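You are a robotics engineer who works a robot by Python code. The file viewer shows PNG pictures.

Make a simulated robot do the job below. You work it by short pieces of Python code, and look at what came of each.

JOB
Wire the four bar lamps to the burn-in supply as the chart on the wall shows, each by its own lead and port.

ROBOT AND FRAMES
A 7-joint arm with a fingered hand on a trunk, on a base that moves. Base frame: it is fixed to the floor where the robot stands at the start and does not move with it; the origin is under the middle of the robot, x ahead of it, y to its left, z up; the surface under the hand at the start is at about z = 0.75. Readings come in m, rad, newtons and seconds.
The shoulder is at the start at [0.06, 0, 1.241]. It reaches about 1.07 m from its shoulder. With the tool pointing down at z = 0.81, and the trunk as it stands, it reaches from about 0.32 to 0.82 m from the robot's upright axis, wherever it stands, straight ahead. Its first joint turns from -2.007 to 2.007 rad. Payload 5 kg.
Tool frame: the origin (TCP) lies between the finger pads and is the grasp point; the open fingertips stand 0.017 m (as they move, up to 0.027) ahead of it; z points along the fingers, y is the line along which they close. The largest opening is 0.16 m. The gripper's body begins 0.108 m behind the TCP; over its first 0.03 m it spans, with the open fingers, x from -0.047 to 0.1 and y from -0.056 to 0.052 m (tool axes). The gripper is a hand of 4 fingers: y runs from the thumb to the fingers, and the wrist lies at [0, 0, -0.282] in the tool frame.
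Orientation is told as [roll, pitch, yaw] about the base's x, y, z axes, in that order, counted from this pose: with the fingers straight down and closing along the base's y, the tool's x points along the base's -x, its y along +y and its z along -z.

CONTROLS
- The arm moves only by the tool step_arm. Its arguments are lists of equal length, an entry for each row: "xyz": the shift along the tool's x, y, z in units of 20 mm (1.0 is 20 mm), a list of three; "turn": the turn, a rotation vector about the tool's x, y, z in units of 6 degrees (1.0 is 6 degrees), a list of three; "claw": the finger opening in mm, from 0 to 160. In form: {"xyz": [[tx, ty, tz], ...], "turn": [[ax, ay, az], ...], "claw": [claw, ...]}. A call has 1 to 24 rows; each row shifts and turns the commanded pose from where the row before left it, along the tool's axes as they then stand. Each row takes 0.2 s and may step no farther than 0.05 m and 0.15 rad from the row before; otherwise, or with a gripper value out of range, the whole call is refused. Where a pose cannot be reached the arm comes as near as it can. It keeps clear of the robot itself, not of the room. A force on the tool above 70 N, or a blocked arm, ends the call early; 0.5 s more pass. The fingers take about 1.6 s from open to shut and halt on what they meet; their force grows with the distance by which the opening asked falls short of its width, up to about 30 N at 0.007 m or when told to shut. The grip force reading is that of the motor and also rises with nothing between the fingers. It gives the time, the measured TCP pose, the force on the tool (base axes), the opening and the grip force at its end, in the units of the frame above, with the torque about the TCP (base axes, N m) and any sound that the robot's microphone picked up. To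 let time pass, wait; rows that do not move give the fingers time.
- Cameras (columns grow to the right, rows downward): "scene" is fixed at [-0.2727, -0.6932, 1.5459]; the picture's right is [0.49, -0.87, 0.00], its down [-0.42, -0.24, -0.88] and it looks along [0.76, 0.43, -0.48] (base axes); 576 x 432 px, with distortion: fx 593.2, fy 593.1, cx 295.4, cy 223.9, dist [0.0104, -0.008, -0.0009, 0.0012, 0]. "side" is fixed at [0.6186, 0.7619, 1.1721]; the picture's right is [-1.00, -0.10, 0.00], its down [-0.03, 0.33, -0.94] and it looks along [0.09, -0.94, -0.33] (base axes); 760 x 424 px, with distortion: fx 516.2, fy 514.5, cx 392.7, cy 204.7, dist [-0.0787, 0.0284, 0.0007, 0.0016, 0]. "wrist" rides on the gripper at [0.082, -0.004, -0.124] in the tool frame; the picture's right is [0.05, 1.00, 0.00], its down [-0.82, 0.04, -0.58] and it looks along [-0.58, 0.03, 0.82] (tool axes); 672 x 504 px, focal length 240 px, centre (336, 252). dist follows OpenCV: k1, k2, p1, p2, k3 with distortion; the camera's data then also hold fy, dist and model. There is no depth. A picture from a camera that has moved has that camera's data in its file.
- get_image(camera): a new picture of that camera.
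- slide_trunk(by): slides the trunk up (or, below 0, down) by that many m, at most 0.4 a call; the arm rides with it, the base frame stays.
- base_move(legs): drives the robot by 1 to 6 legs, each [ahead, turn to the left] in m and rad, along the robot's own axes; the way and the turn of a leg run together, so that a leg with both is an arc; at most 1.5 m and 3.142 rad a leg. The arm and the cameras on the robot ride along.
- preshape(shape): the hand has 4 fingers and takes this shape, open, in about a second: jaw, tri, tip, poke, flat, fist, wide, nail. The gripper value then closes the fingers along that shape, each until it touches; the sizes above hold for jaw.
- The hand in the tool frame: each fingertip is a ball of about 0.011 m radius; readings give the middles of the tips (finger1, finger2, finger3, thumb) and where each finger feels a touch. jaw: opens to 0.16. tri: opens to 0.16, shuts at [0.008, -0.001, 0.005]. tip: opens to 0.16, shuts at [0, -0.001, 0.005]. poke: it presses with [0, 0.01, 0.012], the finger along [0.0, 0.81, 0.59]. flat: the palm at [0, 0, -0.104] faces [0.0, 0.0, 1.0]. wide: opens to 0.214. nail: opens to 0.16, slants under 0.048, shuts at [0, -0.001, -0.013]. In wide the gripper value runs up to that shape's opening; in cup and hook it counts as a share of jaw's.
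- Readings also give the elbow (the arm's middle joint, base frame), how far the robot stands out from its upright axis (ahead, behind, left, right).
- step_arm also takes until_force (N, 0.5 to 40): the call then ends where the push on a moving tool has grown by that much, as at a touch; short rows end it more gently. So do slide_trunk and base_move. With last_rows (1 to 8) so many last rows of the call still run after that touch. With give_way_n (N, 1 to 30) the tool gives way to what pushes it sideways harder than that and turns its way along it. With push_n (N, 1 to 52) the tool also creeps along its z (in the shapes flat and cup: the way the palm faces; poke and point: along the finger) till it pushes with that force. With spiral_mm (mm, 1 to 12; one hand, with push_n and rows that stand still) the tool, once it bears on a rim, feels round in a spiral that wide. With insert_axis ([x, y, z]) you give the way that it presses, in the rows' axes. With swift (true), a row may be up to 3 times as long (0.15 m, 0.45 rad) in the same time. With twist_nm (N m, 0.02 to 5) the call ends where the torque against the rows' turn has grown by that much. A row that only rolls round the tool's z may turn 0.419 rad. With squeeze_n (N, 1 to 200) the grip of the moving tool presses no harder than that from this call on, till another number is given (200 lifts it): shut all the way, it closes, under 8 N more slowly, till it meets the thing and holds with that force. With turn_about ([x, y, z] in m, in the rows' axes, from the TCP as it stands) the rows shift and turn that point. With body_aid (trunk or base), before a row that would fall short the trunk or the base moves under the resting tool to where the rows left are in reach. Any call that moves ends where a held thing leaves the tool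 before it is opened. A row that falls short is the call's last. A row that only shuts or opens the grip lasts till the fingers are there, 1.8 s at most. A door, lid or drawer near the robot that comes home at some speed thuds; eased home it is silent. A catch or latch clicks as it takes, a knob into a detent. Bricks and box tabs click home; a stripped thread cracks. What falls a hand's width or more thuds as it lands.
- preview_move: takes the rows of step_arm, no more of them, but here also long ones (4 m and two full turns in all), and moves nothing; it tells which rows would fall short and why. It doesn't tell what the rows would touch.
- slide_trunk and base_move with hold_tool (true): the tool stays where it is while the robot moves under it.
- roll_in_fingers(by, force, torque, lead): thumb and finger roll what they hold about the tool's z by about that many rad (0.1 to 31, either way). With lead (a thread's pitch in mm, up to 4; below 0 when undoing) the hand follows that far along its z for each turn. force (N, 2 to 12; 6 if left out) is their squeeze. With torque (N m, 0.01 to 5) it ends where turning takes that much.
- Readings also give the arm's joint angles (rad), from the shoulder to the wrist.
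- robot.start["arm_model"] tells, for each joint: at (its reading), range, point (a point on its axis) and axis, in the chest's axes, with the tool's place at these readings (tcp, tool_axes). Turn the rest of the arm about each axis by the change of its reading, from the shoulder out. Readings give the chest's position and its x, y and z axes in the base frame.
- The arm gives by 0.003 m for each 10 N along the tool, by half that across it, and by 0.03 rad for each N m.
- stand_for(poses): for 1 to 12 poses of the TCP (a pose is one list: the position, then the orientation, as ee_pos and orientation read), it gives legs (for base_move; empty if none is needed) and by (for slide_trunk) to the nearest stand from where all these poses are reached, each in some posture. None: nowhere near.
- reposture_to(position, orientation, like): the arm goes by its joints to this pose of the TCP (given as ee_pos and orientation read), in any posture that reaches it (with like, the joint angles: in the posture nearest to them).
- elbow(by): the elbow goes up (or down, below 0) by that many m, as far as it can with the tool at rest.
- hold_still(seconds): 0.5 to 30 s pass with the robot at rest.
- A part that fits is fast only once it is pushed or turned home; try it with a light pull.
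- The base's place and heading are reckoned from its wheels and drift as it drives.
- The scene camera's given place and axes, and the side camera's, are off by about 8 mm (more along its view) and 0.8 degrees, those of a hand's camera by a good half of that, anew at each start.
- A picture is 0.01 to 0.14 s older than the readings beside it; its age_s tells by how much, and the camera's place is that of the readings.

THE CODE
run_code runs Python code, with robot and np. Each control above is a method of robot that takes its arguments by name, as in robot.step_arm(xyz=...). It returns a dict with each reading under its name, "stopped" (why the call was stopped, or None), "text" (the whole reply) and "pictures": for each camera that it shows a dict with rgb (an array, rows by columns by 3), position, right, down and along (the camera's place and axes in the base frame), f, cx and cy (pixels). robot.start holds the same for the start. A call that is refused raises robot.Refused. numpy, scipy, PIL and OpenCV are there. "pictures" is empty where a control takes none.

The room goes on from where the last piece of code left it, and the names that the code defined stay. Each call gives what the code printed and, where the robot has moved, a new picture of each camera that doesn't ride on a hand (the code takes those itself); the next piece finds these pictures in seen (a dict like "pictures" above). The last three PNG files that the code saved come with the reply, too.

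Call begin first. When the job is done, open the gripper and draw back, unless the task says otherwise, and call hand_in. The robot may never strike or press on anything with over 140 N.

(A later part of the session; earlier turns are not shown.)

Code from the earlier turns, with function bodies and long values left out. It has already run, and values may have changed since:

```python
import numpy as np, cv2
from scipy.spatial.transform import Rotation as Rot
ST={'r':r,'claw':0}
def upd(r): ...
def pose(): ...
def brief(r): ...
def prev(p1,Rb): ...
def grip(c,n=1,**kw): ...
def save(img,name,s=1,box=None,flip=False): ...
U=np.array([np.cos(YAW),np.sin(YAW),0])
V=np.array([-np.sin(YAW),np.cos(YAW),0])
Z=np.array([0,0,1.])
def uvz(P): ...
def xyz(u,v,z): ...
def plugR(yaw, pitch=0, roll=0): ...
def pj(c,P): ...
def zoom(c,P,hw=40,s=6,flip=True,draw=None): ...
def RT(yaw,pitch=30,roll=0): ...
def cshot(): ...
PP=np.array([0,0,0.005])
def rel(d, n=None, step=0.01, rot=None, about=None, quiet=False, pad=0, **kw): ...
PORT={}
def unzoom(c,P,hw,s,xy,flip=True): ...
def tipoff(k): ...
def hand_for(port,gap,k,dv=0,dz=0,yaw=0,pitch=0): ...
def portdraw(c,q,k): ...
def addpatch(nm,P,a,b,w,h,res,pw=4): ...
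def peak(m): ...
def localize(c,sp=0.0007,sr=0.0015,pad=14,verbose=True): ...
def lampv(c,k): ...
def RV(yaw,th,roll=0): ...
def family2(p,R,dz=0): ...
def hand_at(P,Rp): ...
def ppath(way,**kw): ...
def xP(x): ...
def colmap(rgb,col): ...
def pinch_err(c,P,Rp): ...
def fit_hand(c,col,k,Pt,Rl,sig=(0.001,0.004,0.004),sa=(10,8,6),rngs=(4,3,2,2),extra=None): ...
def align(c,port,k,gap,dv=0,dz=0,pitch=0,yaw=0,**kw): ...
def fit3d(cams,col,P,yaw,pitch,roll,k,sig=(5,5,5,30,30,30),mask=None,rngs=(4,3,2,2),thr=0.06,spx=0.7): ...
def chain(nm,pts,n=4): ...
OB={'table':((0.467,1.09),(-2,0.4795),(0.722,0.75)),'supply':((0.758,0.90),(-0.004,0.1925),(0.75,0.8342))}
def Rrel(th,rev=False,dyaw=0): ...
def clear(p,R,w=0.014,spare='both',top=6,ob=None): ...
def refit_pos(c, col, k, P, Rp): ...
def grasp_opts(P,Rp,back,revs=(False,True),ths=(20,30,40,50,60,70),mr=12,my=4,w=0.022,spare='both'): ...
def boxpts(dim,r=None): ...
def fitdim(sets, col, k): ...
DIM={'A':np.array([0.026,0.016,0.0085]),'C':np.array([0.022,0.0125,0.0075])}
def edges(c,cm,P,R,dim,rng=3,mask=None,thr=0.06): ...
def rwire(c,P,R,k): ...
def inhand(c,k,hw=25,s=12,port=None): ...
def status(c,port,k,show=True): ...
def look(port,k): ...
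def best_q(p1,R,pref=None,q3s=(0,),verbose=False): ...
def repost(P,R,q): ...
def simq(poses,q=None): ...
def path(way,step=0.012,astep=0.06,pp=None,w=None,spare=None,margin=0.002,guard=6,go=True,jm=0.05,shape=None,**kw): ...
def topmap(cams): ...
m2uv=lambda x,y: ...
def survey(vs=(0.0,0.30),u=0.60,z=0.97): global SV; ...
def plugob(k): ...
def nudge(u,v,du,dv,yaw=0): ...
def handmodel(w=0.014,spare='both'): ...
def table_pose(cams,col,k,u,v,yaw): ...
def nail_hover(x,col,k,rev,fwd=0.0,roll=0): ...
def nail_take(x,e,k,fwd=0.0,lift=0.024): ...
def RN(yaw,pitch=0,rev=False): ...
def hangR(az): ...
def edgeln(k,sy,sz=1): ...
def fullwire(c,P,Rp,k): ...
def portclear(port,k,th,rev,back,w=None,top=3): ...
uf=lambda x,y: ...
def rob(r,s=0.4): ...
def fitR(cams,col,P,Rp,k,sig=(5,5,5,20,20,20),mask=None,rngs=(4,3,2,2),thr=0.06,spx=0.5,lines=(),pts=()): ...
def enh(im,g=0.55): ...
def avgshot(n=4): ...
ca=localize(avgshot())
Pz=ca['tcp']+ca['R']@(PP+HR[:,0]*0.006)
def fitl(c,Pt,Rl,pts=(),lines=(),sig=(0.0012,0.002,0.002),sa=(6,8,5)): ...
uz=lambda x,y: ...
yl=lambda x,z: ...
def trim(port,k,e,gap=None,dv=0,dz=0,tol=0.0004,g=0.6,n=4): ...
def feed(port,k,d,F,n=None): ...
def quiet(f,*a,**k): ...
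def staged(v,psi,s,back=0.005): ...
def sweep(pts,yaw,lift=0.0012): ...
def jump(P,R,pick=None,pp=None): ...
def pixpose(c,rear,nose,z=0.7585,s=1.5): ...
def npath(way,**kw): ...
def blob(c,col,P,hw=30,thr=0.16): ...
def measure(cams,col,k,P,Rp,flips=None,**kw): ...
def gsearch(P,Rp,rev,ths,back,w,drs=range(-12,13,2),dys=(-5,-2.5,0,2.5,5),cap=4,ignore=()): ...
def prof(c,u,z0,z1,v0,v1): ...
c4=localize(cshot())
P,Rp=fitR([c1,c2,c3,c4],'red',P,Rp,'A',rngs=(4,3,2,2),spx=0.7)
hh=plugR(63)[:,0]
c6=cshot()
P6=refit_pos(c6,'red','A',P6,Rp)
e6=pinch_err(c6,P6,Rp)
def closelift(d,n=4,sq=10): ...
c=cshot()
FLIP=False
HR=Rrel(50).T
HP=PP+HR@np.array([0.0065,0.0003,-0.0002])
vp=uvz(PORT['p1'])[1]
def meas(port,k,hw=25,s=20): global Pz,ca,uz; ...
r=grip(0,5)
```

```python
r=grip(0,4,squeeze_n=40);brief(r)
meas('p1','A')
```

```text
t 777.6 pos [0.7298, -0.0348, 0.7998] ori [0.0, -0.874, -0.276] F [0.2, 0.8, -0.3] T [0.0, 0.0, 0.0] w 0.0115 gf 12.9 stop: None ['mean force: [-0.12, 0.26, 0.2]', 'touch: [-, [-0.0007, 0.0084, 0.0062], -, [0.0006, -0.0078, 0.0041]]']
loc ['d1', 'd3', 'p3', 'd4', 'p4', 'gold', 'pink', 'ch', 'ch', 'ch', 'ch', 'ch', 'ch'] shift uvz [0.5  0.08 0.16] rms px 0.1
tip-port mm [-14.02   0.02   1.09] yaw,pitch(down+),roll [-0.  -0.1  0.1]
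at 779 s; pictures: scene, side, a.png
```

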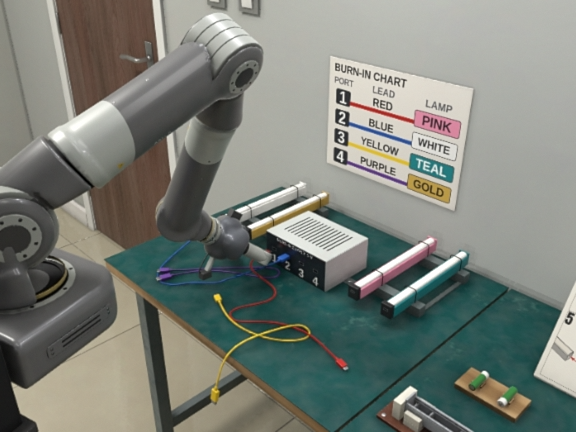

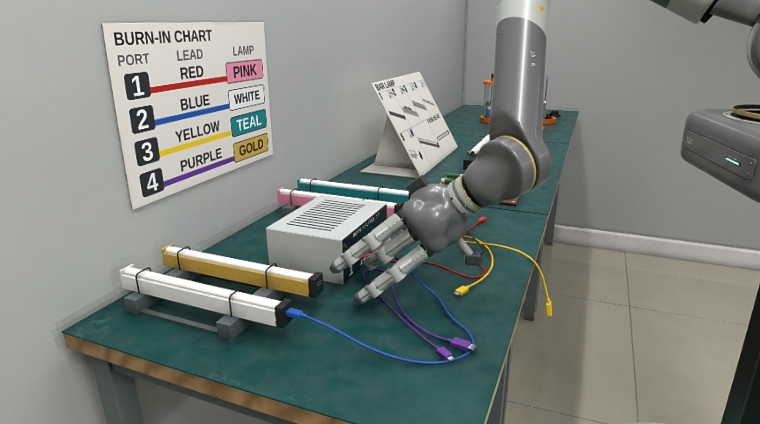

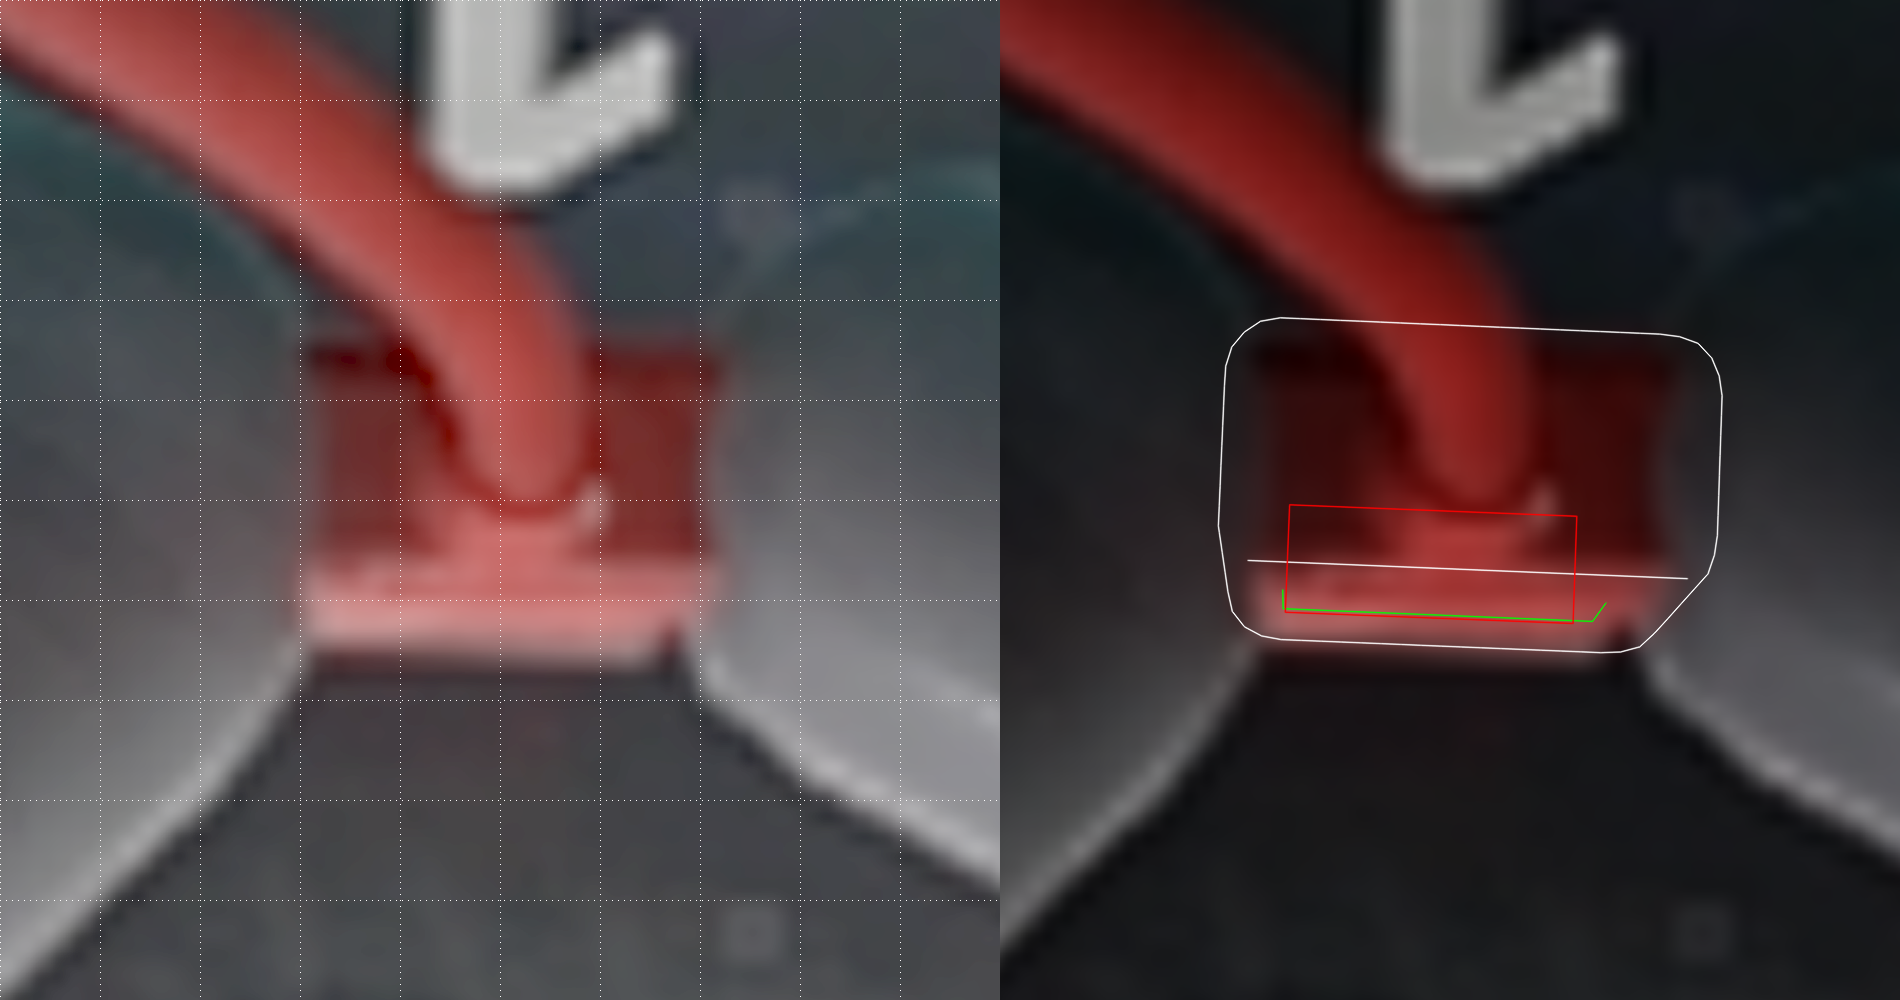

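```python
def dfit(c,k,rear,front,slope=0,s=20):
    # offsets (zoomed px) of the real plug from the drawn model at rear face centre and front top edge; slope: extra tilt in deg (clockwise +)
    L_,W_,H_=DIM[k];w=lambda m:pj(c,c['tcp']+(HP+np.atleast_2d(m)@HR.T)@c['R'].T)[0];pts=[]
    for x_,z_,d in ((-L_/2,0,rear),(L_/2,H_/2,front)):
        m=w((x_,0,z_))
        for y_ in (-0.006,0.006):
            q=w((x_,y_,z_));pts.append(((x_,y_,z_),q+np.array(d)/s+np.array([0,(q[0]-m[0])*np.radians(slope)])))
    return fitl(c,HP,HR,pts,sig=(0.0003,0.003,0.003),sa=(10,10,10))
HP,HR=dfit(ca,'A',(-8,12),(-20,11),-1)
align(ca,'p1','A',0.003,until_force=3)
c,e=look('p1','A');c,e=trim('p1','A',e,gap=0.0015)
save(enh(inhand(c,'A',30,10,port='p1')),'a.png')
```

```text
d [ 0.   -0.52  0.42] [-1.1 -0.1 -1.3] res [ 0. -0. -0.  0.  0.  0.  0. -0.]
tip-port mm [-14.03  -0.95   1.54] yaw,pitch(down+),roll [-1.3 -0.2 -1. ]
t 780.0 pos [0.7406, -0.0376, 0.7969] ori [0.028, -0.864, -0.274] F [0.2, 0.1, -0.2] T [0.01, 0.02, -0.02] w 0.0115 gf 13.9 stop: None ['touch: [-, [0.0008, 0.0081, 0.0061], -, [-0.0001, -0.0079, 0.003]]']
loc ['d1', 'd3', 'p3', 'd4', 'p4', 'gold', 'ch', 'ch', 'ch', 'ch', 'ch', 'ch'] shift uvz [0.51 0.51 0.7 ] rms px 0.09
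tip-port mm [-2.62 -0.81 -0.57] yaw,pitch(down+),roll [0.  0.4 0. ]
   F uvz [ 0.3 -0.2 -0.1] ['touch: [-, [-0.0013, 0.0077, 0.0063], -, [-0.0003, -0.0077, 0.0045]]'] 0.0115 13.4
tip-port mm [-3.01  0.31  0.8 ] yaw,pitch(down+),roll [0.1 0.4 0. ]
tip-port mm [-2.33  0.02  0.05] yaw,pitch(down+),roll [0.1 0.4 0. ]
loc ['d1', 'd3', 'p3', 'd4', 'p4', 'gold', 'ch', 'ch', 'ch', 'ch', 'ch', 'ch'] shift uvz [-0.31  0.33  0.19] rms px 0.11
tip-port mm [-2.36  0.02  0.07] yaw,pitch(down+),roll [0.  0.4 0. ]
   F uvz [-0.1  0.   0.2] ['touch: [-, [0.0003, 0.0082, 0.0059], -, [0.001, -0.0068, 0.0035]]'] 0.0115 13.6
at 784 s; pictures: scene, side, a.png
```

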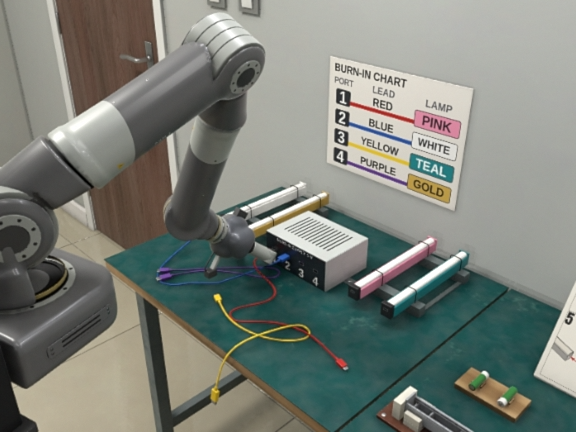

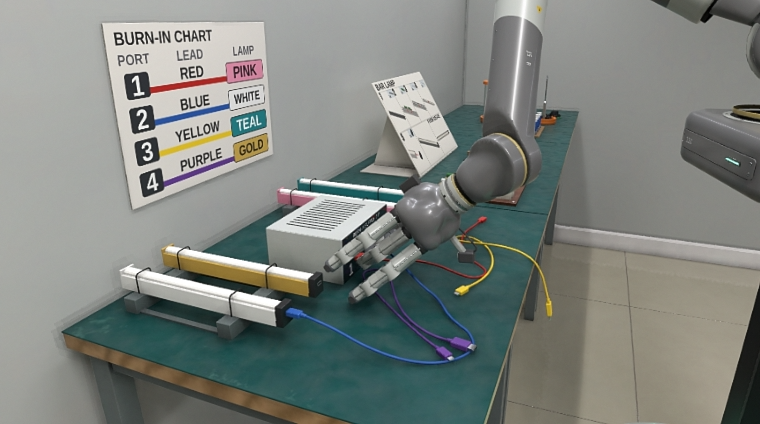

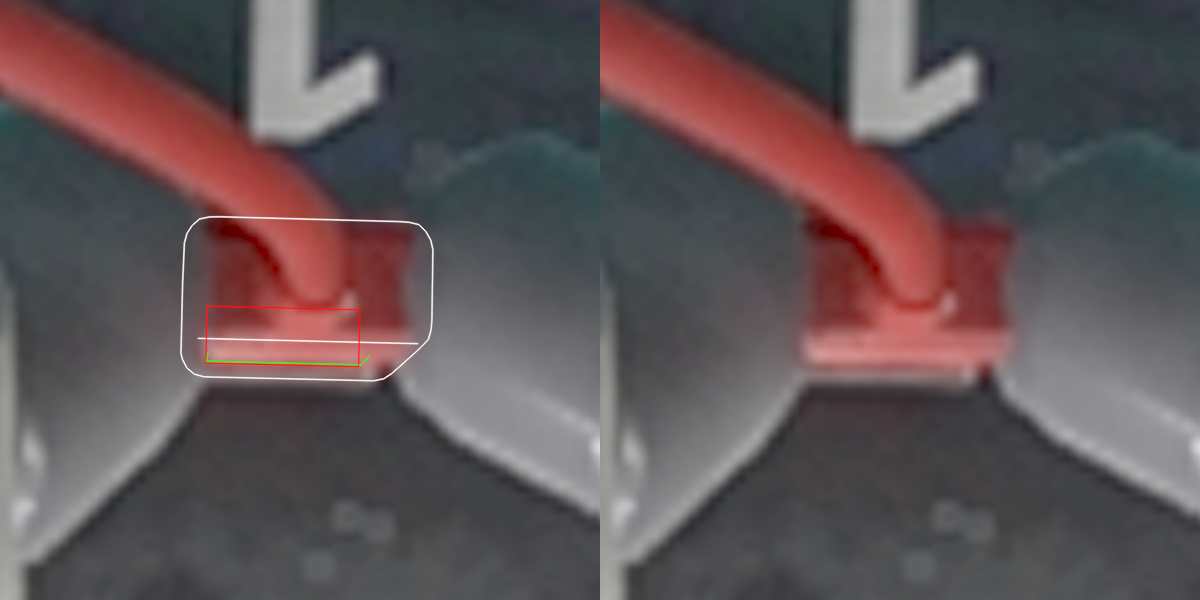

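```python
def Fu():
    mf=[l for l in ST['r']['text'].split('\n') if l.startswith('mean force')];return -uvz(np.array(eval(mf[0].split(':')[1])))[0]
def push(port,k,steps,Fmax,d=0.003):
    ims=[];snap=False
    for i in range(steps):
        c,e,r=feed(port,k,d,7);ims.append(enh(inhand(c,k,30,8,port=port)))
        snap='heard' in r['text']
        if r['stopped'] or snap or Fu()>Fmax: break
    save(np.vstack([ims[0],ims[-1]]),'a.png');return c,e,snap
c,e,snap=push('p1','A',4,6)
```

```text
tip-port mm [0.27 0.38 0.22] yaw,pitch(down+),roll [0.1 0.4 0. ]
   F [-1.9  0.   0.4] [] ['touch: [-, [0.0, 0.0077, 0.0051], -, [-0.0012, -0.0081, 0.0037]]'] 0.0118
tip-port mm [2.24 0.2  0.01] yaw,pitch(down+),roll [0.1 0.5 0. ]
   F [-5.6  0.4  0.6] [] ['touch: [-, [0.0002, 0.0083, 0.0048], -, [0.0001, -0.0084, 0.0037]]'] 0.0122
tip-port mm [2.9  0.08 0.51] yaw,pitch(down+),roll [0.2 0.6 0. ]
   F [-7.3  0.6  0.4] [] ['touch: [-, [-0.0001, 0.0083, 0.0054], -, [0.0007, -0.0077, 0.0037]]'] 0.0123
at 789 s; pictures: scene, side, a.png
```

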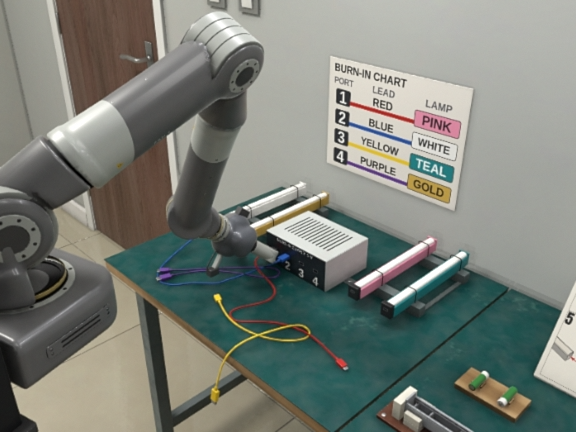

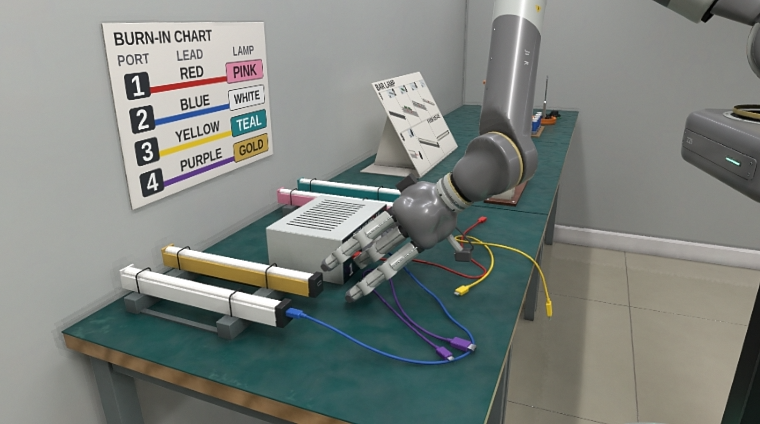

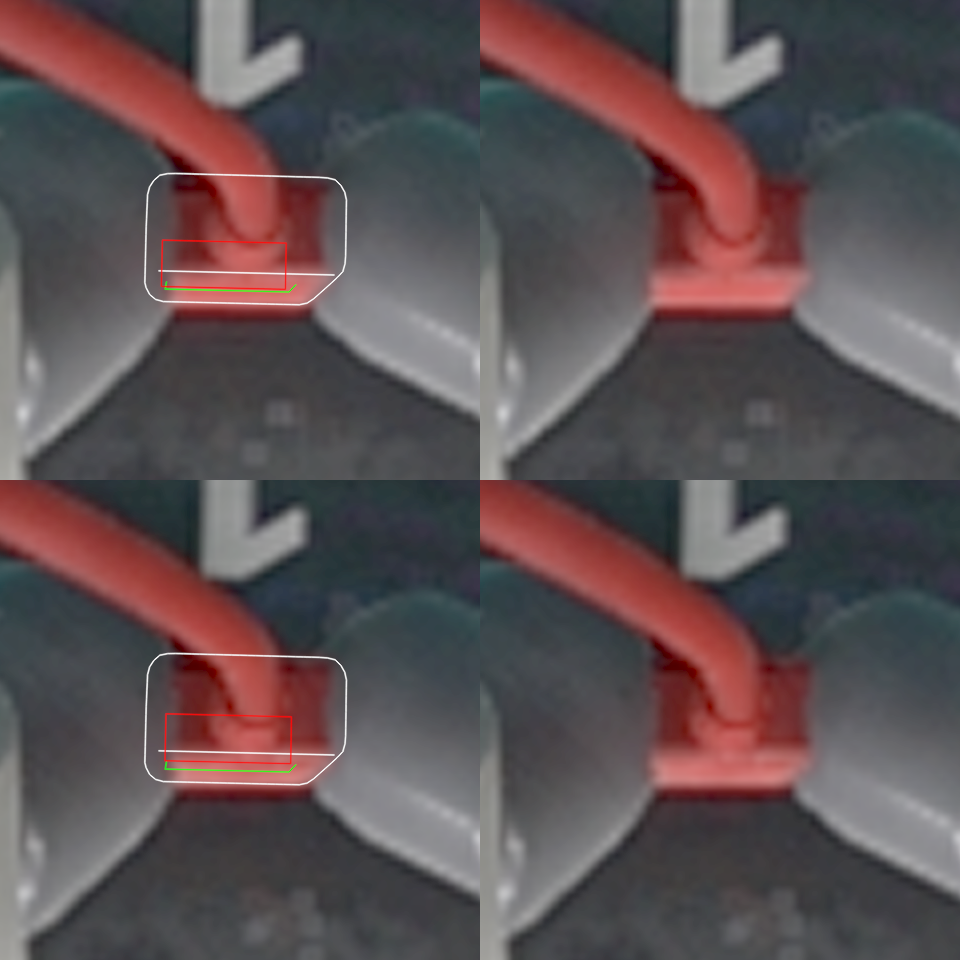

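```python
c,e,snap=push('p1','A',3,12.5,d=0.0025)
```

```text
tip-port mm [5.93 0.14 0.18] yaw,pitch(down+),roll [0.1 0.6 0. ]
   F [-9.4  0.5  0.7] [] ['touch: [-, [-0.0001, 0.0079, 0.0058], -, [-0.0001, -0.008, 0.0025]]'] 0.0124
tip-port mm [8.03 0.27 0.22] yaw,pitch(down+),roll [0.1 0.6 0. ]
   F [-7.7  0.4  0.6] ['heard: snap'] ['touch: [-, [0.0003, 0.0084, 0.006], -, [0.0007, -0.0088, 0.0033]]'] 0.0124
at 792 s; pictures: scene, side, a.png
```

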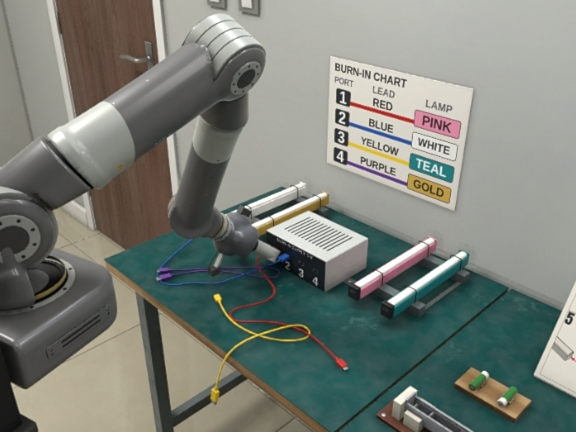

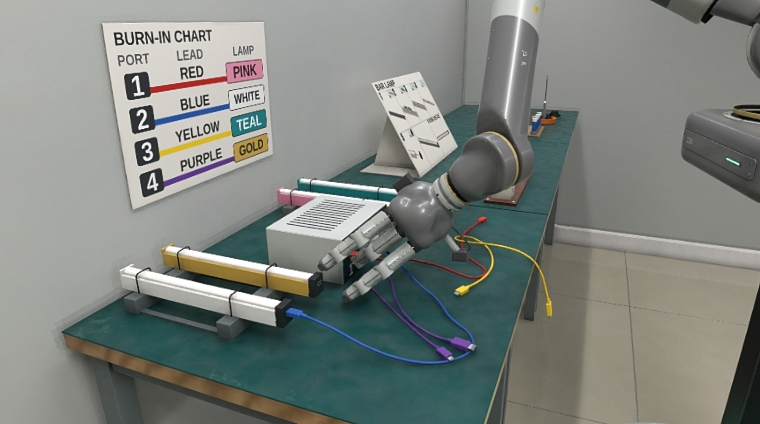

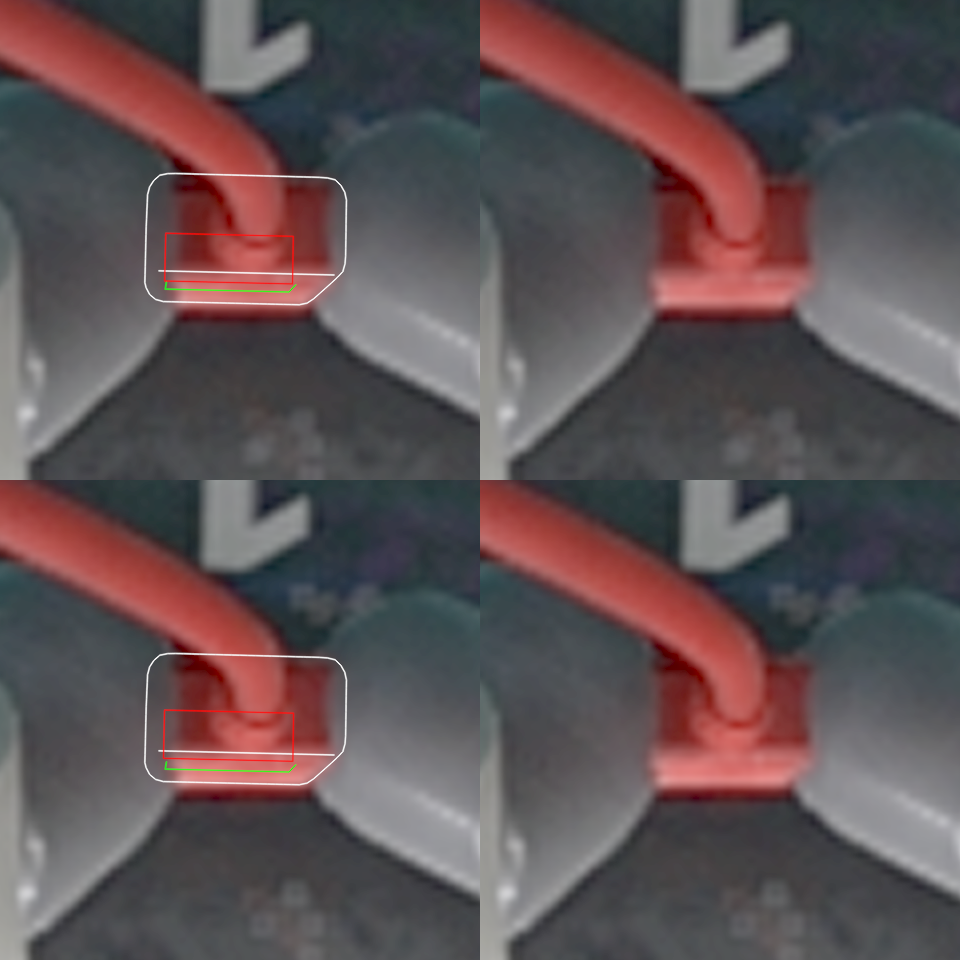

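```python
def finish(port,k,back=0.03):
    c,e,r=feed(port,k,0.002,6)
    for i in range(8):
        F=Fu()
        if F<-1.8: break
        c,e,r=feed(port,k,-float(np.clip((F+2.5)*0.0005,0.001,0.005)),30)
    c,e,r=feed(port,k,0.0015,30)
    r=grip(DIM[k][1]*1000+5,2,squeeze_n=200);brief(r)
    p,R=pose();r=rel(-R[:,2]*back*0.7+Z*back*0.4,n=4,until_force=3)
    OB.update(plugob(port))
    if r['stopped']: return
    p,R=pose();path([(p+R@PP+Z*0.06,R)],guard=4,step=0.02)
    c=localize(cshot());Pc=PORT[port]-U*DIM[k][0]/2
    save(zoom(c,Pc,55,7,flip=not FLIP if False else True,draw=rwire(c,Pc,plugR(0),k)),'a.png')
finish('p1','A')
```

```text
tip-port mm [ 8.48  0.23 -0.15] yaw,pitch(down+),roll [0.1 0.7 0. ]
   F [-11.5  -0.9   0.9] [] ['touch: [-, [0.0002, 0.0077, 0.0053], -, [0.0007, -0.0079, 0.003]]'] 0.0125
tip-port mm [7.46 0.49 0.32] yaw,pitch(down+),roll [ 0.   0.4 -0. ]
   F [-2.3  0.7  0.4] [] ['touch: [-, [-0.0001, 0.0082, 0.0049], -, [0.0001, -0.0087, 0.0044]]'] 0.0115
tip-port mm [ 7.32  0.36 -0.68] yaw,pitch(down+),roll [0.  0.3 0. ]
   F [3.2 0.6 0.8] [] ['touch: [-, [-0.0004, 0.0086, 0.0047], -, [-0.0001, -0.0084, 0.0035]]'] 0.0114
tip-port mm [7.05 0.67 0.26] yaw,pitch(down+),roll [0.  0.4 0. ]
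   F [-0.1  0.6 -0.2] [] ['touch: [-, [-0.0003, 0.008, 0.0064], -, [0.0, -0.008, 0.0035]]'] 0.0115
t 801.1 pos [0.751, -0.0383, 0.7992] ori [0.028, -0.864, -0.275] F [0.5, 2.1, 0.0] T [-0.03, -0.04, -0.01] w 0.0203 gf 0.1 stop: None ['mean force: [-0.5, 0.81, 0.03]', 'touch: [-, -, -, [0.0012, -0.0398, -0.0029]]']
t 802.8 pos [0.7358, -0.0363, 0.8238] ori [0.03, -0.864, -0.275] F [0.5, 0.2, 0.2] T [-0.01, -0.03, -0.01] w 0.0206 gf 0.0 stop: None []
rows 4 least clearance ('tnail/supply', 19.7, 1) joint margin (0.26, 4) q end [ 0.6  0.8  0.6  2.3  0.8 -1.  -1.9]
t 805.6 pos [0.7348, -0.0357, 0.8837] ori [0.028, -0.864, -0.275] F [0.1, 0.3, -0.4] T [0.02, 0.02, 0.0] w 0.0206 gf 0.0 stop: None []
   q [0.559, 0.764, 0.637, 2.306, 0.801, -0.986, -1.895]
loc ['d3', 'p3', 'd4', 'p4', 't', 't', 't', 't', 't', 'gold', 'pink', 'ch', 'ch', 'ch', 'ch', 'ch', 'ch', 'vent', 'vent', 'vent'] shift uvz [0.19 0.19 0.53] rms px 0.28
at 806 s; pictures: scene, side, a.png
```

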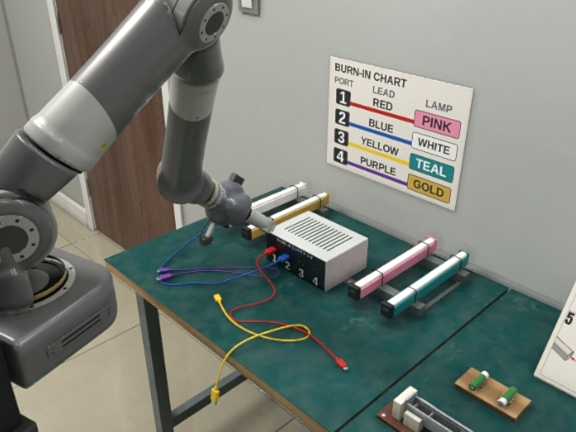

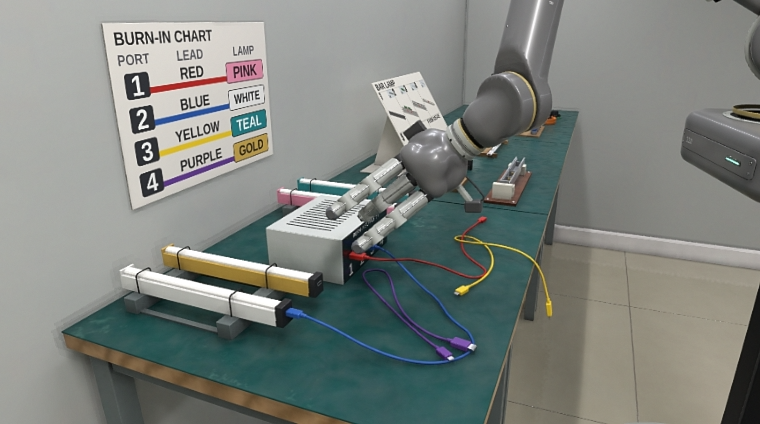

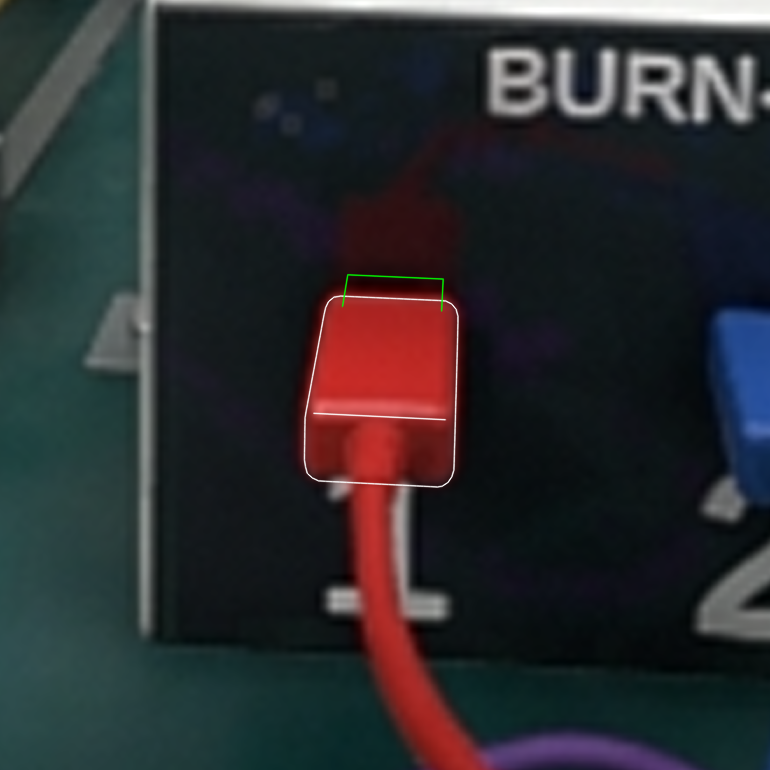

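```python
path([(xyz(0.62,0.08,0.95),RT(0,0))],guard=0,step=0.03,astep=0.12)
r=upd(robot.slide_trunk(by=0.17));brief(r)
Py=xyz(0.432,0.0,0.673);Ry=hangR(191)
for th in (50,60,70,78):
    R=Ry@Rrel(th,True);p1=Py+Z*0.007-R@PP
    print(th,clear(p1,R,0.022,'both',2),[q.round(1).tolist() for q in best_q(p1,R)],prev(p1,R)[:300].split('fingertips')[0])
for th in (35,50,60,70,78): print(th,portclear('p3','A',th,True,0.007))
```

```text
rows 8 least clearance ('tnail/supply', 58.7, 1) joint margin (-0.92, 7) q end [ 0.9  0.5  0.8  2.   2.9 -1.  -3.9]
Traceback (most recent call last):
  File "code146", line 1, in <module>
    path([(xyz(0.62,0.08,0.95),RT(0,0))],guard=0,step=0.03,astep=0.12)
    ~~~~^^^^^^^^^^^^^^^^^^^^^^^^^^^^^^^^^^^^^^^^^^^^^^^^^^^^^^^^^^^^^^
  File "code71", line 44, in path
    if m[0]<jm: raise RuntimeError('joint limit')
                ^^^^^^^^^^^^^^^^^^^^^^^^^^^^^^^^^
RuntimeError: joint limit
at 806 s; pictures: none, as the robot has not moved
```

```python
r=upd(robot.slide_trunk(by=0.17));brief(r)
Py=xyz(0.432,0.0,0.673);Ry=hangR(191)
for th in (50,60,70,78):
    R=Ry@Rrel(th,True);p1=Py+Z*0.007-R@PP
    print(th,clear(p1,R,0.022,'both',2),[q.round(1).tolist() for q in best_q(p1,R)],prev(p1,R)[:400].split('fingertips')[0])
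for th in (35,50,60,70,78): print(th,portclear('p3','A',th,True,0.007))
```

```text
t 808.7 pos [0.7357, -0.0365, 1.0541] ori [0.028, -0.864, -0.275] F [0.1, 0.3, 0.7] T [0.01, 0.02, -0.02] w 0.0206 gf 0.2 stop: None []
50 [('f3in/table', 26.5), ('thumb/table', 34.7)] [[0.9, 1.8, 0.0, 2.1, -0.0, -1.6, -1.6], [0.9, 1.8, 0.0, 2.1, 2.2, 1.6, 0.6]] every row is in reach

60 [('f3in/table', 24.8), ('thumb/table', 30.1)] [[0.7, 1.6, 0.0, 2.2, 0.1, -1.4, -1.6], [0.7, 1.6, 0.0, 2.2, 2.4, 1.4, 0.8]] every row is in reach

70 [('f3in/table', 20.7), ('thumb/table', 24.0)] [[0.6, 1.5, 0.0, 2.2, 0.1, -1.1, -1.6], [0.6, 1.5, 0.0, 2.2, 2.7, 1.1, 1.0]] every row is in reach

78 [('f3in/table', 16.9), ('thumb/table', 18.3)] [[0.5, 1.5, 0.0, 2.2, 0.1, -0.8, -1.7], [0.5, 1.5, 0.0, 2.2, 2.8, 0.8, 1.1]] every row is in reach

35 [('thumb/p2_plug', -1.1), ('f1in/supply', 1.5), ('thumb/p2_boot', 3.1)]
50 [('thumb/p2_plug', -1.6), ('thumb/p2_boot', 1.2), ('tnail/supply', 4.4)]
60 [('thumb/p2_plug', -1.6), ('thumb/p2_boot', -0.6), ('tnail/supply', 3.9)]
70 [('thumb/p2_boot', -1.7), ('thumb/p2_plug', -1.3), ('tnail/supply', 4.0)]
78 [('thumb/p2_boot', -2.1), ('thumb/p2_plug', -0.9), ('tnail/supply', 4.3)]
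at 809 s; pictures: scene, side
```

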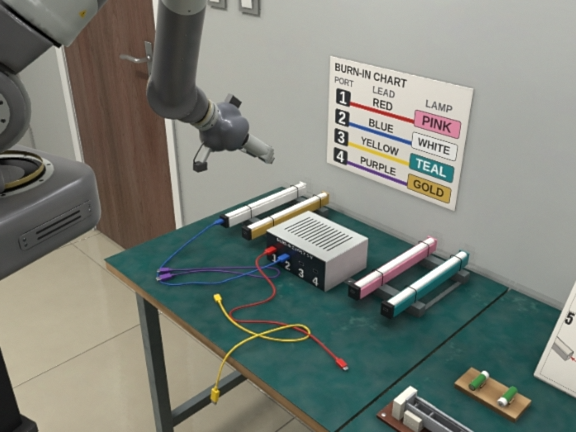

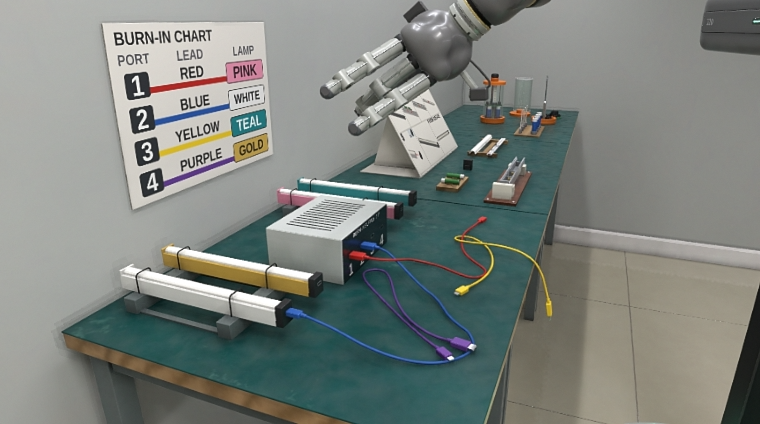

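```python
grip(24,squeeze_n=200)
jump(xyz(0.52,0.0,0.93),RN(191,0,True),pick=lambda q:abs(q[4])+abs(q[6]+2))
Rg=Ry@Rrel(58,True);Pg=Py+Z*0.007
path([(xyz(0.42,0,0.80),RN(191,-10,True)),(Pg-Rg[:,2]*0.06,Rg)],guard=0,step=0.025)
c1=cshot()
path([(Pg-Rg[:,2]*0.05+V*0.04,Rg)],guard=4,step=0.025);c2=cshot()
path([(Pg-Rg[:,2]*0.05-V*0.04,Rg)],guard=4,step=0.025);c3=cshot()
save(np.hstack([zoom(c_,Py,60,5,flip=True) for c_ in (c1,c2,c3)]),'b.png',1)
P,Rp=measure([c1,c2,c3],'yel','A',Py,Ry)
```

```text
postures [[0.4, 0.7, 0.0, 2.3, -0.0, 0.2, -1.9]]
t 811.9 pos [0.5, -0.1397, 0.934] ori [-0.002, -0.002, -0.08] F [-0.9, -0.4, 0.2] T [-0.03, 0.02, -0.04] w 0.0241 gf 0.1 stop: None []
q [0.374, 0.691, -0.002, 2.293, -0.04, 0.178, -1.916]
rows 14 least clearance ('tnail/table', 39.5, 10) joint margin (0.11, 4) q end [ 0.8  1.6 -0.   2.3  0.  -1.5 -1.7]
t 815.1 pos [0.3824, -0.1123, 0.7359] ori [0.003, -0.553, -0.082] F [1.0, -0.2, 0.4] T [0.02, -0.01, 0.03] w 0.0241 gf 0.1 stop: None []
   q [0.789, 1.588, -0.028, 2.351, 0.038, -1.499, -1.625]
rows 2 least clearance ('tnail/table', 42.7, 2) joint margin (0.22, 4) q end [ 0.8  1.6  0.1  2.3  0.2 -1.5 -1.7]
t 817.6 pos [0.3987, -0.0785, 0.7296] ori [-0.006, -0.557, -0.076] F [-0.1, -0.4, 0.2] T [0.01, 0.02, -0.02] w 0.0241 gf 0.2 stop: None []
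   q [0.763, 1.646, 0.068, 2.334, 0.159, -1.538, -1.681]
rows 4 least clearance ('tnail/table', 41.2, 1) joint margin (0.24, 4) q end [ 0.8  1.6 -0.1  2.3 -0.1 -1.4 -1.6]
t 821.6 pos [0.3737, -0.1487, 0.7243] ori [0.002, -0.565, -0.082] F [0.1, -0.3, 0.5] T [0.04, -0.02, 0.01] w 0.0241 gf 0.1 stop: None []
   q [0.829, 1.585, -0.103, 2.295, -0.077, -1.463, -1.588]
tri [ 0.4293 -0.0086  0.6651] [array([-0.3, -0.1]), array([ 0.2, -0.2]), array([0.1, 0.2])]
yel A d [  0.9   0.   -1.5   9.  -10.5  -2.8] px [ 0.5 -0.1 -0.6  0.2  0.3 -0.1] [143, 157, 142] cost 17.6 uvz [430.3  -8.5 663.6] axes x [-0.19  0.03 -0.98] z [-0.98 -0.04  0.19]
yaw,pitch(down),roll [171.6  79.1 -10.4]
at 822 s; pictures: scene, side, b.png, a.png
```

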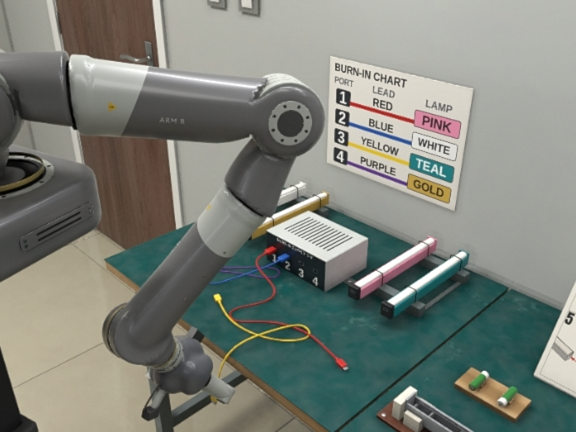

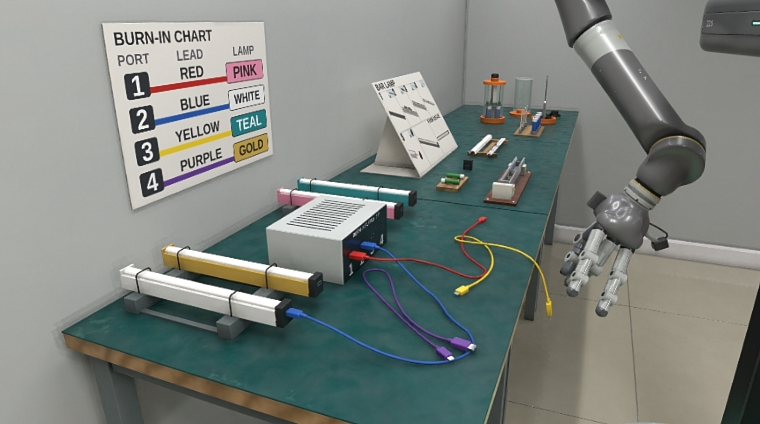

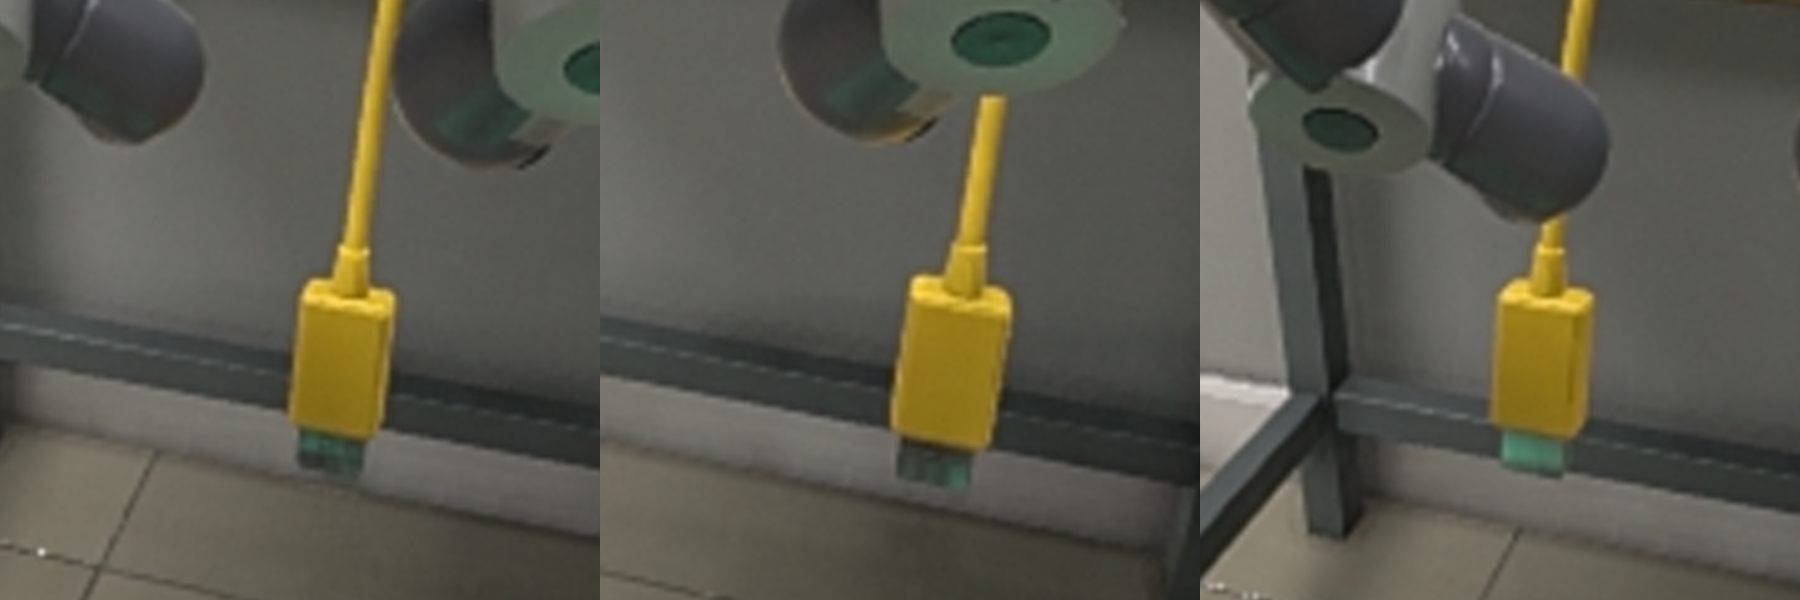

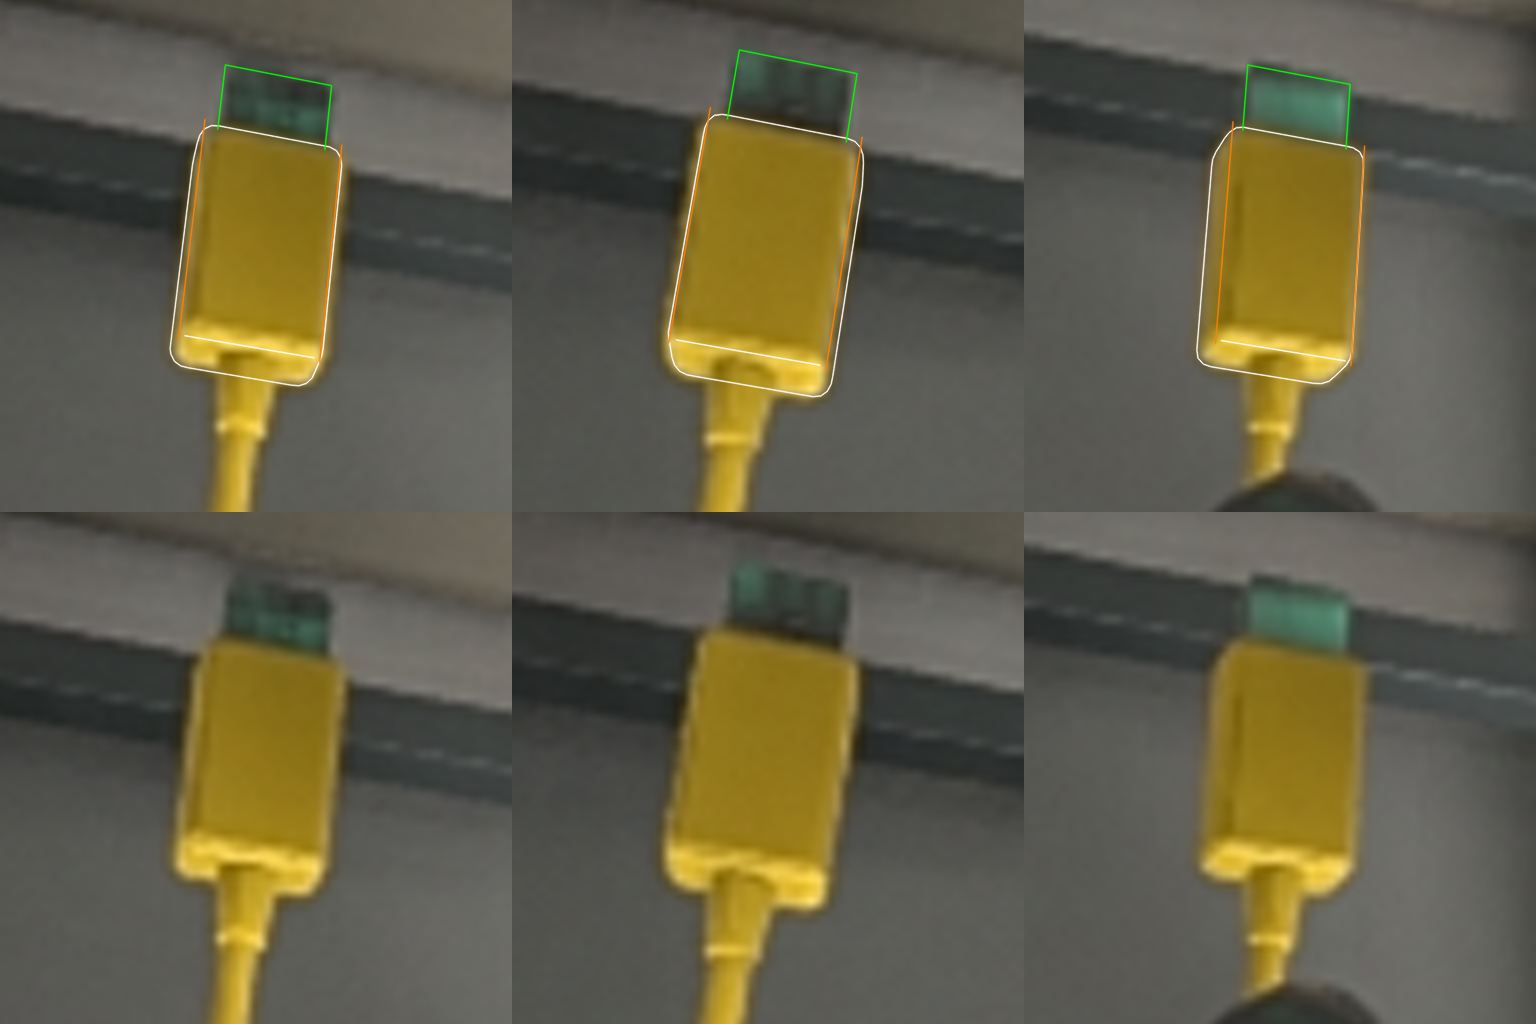

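```python
Rg=Rp@Rrel(52,True);Pg=P-Rp[:,0]*0.0075
cs=[]
for a in (-40,40):
    Ra=Rot.from_euler('z',a,degrees=True).as_matrix()@Rg
    path([(Pg-Rg[:,2]*0.07,Rg),(Pg-Ra[:,2]*0.06-U*0.008,Ra)],guard=0,step=0.025,astep=0.1);cs.append(cshot())
path([(Pg-Rg[:,2]*0.06,Rg),(Pg-Rg[:,2]*0.025,Rg)],guard=0,step=0.02,astep=0.1);c4=cshot()
P,Rp=measure([c1,c2,c3]+cs+[c4],'yel','A',P,Rp)
```

```text
rows 9 least clearance ('f3open/table', -1.5, 9) joint margin (0.18, 4) q end [ 1.   1.7  0.4  2.3  0.8 -1.7 -1.3]
Traceback (most recent call last):
  File "code149", line 5, in <module>
    path([(Pg-Rg[:,2]*0.07,Rg),(Pg-Ra[:,2]*0.06-U*0.008,Ra)],guard=0,step=0.025,astep=0.1);cs.append(cshot())
    ~~~~^^^^^^^^^^^^^^^^^^^^^^^^^^^^^^^^^^^^^^^^^^^^^^^^^^^^^^^^^^^^^^^^^^^^^^^^^^^^^^^^^^
  File "code71", line 43, in path
    if worst[1]<min(margin*1000,c0-0.5): raise RuntimeError('path too close: %s'%(worst,))
                                         ^^^^^^^^^^^^^^^^^^^^^^^^^^^^^^^^^^^^^^^^^^^^^^^^^
RuntimeError: path too close: ('f3open/table', -1.5, 9)
at 822 s; pictures: none, as the robot has not moved
```

```python
cs=[]
for a in (45,-25):
    Ra=Rot.from_euler('z',a,degrees=True).as_matrix()@Rg
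    path([(Pg-Rg[:,2]*0.07,Rg),(Pg-Ra[:,2]*0.06-U*0.008,Ra)],guard=0,step=0.025,astep=0.1);cs.append(cshot())
path([(Pg-Rg[:,2]*0.06,Rg),(Pg-Rg[:,2]*0.025,Rg)],guard=0,step=0.02,astep=0.1);c4=cshot()
P,Rp=measure([c1,c2,c3]+cs+[c4],'yel','A',P,Rp)
```

```text
rows 10 least clearance ('thumb/table', 22.1, 10) joint margin (0.19, 4) q end [ 0.6  1.5 -0.3  2.2 -0.6 -1.2 -1.7]
t 824.4 pos [0.382, -0.1418, 0.7291] ori [0.044, -0.481, 0.524] F [-1.2, 1.0, 0.2] T [-0.02, 0.03, -0.01] w 0.0241 gf 0.0 stop: None []
   q [0.564, 1.497, -0.302, 2.175, -0.609, -1.176, -1.63]
rows 13 least clearance ('f3open/table', -0.4, 13) joint margin (0.21, 4) q end [ 0.9  1.7  0.2  2.3  0.5 -1.6 -1.5]
Traceback (most recent call last):
  File "code150", line 4, in <module>
    path([(Pg-Rg[:,2]*0.07,Rg),(Pg-Ra[:,2]*0.06-U*0.008,Ra)],guard=0,step=0.025,astep=0.1);cs.append(cshot())
    ~~~~^^^^^^^^^^^^^^^^^^^^^^^^^^^^^^^^^^^^^^^^^^^^^^^^^^^^^^^^^^^^^^^^^^^^^^^^^^^^^^^^^^
  File "code71", line 43, in path
    if worst[1]<min(margin*1000,c0-0.5): raise RuntimeError('path too close: %s'%(worst,))
                                         ^^^^^^^^^^^^^^^^^^^^^^^^^^^^^^^^^^^^^^^^^^^^^^^^^
RuntimeError: path too close: ('f3open/table', -0.4, 13)
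at 825 s; pictures: scene, side
```

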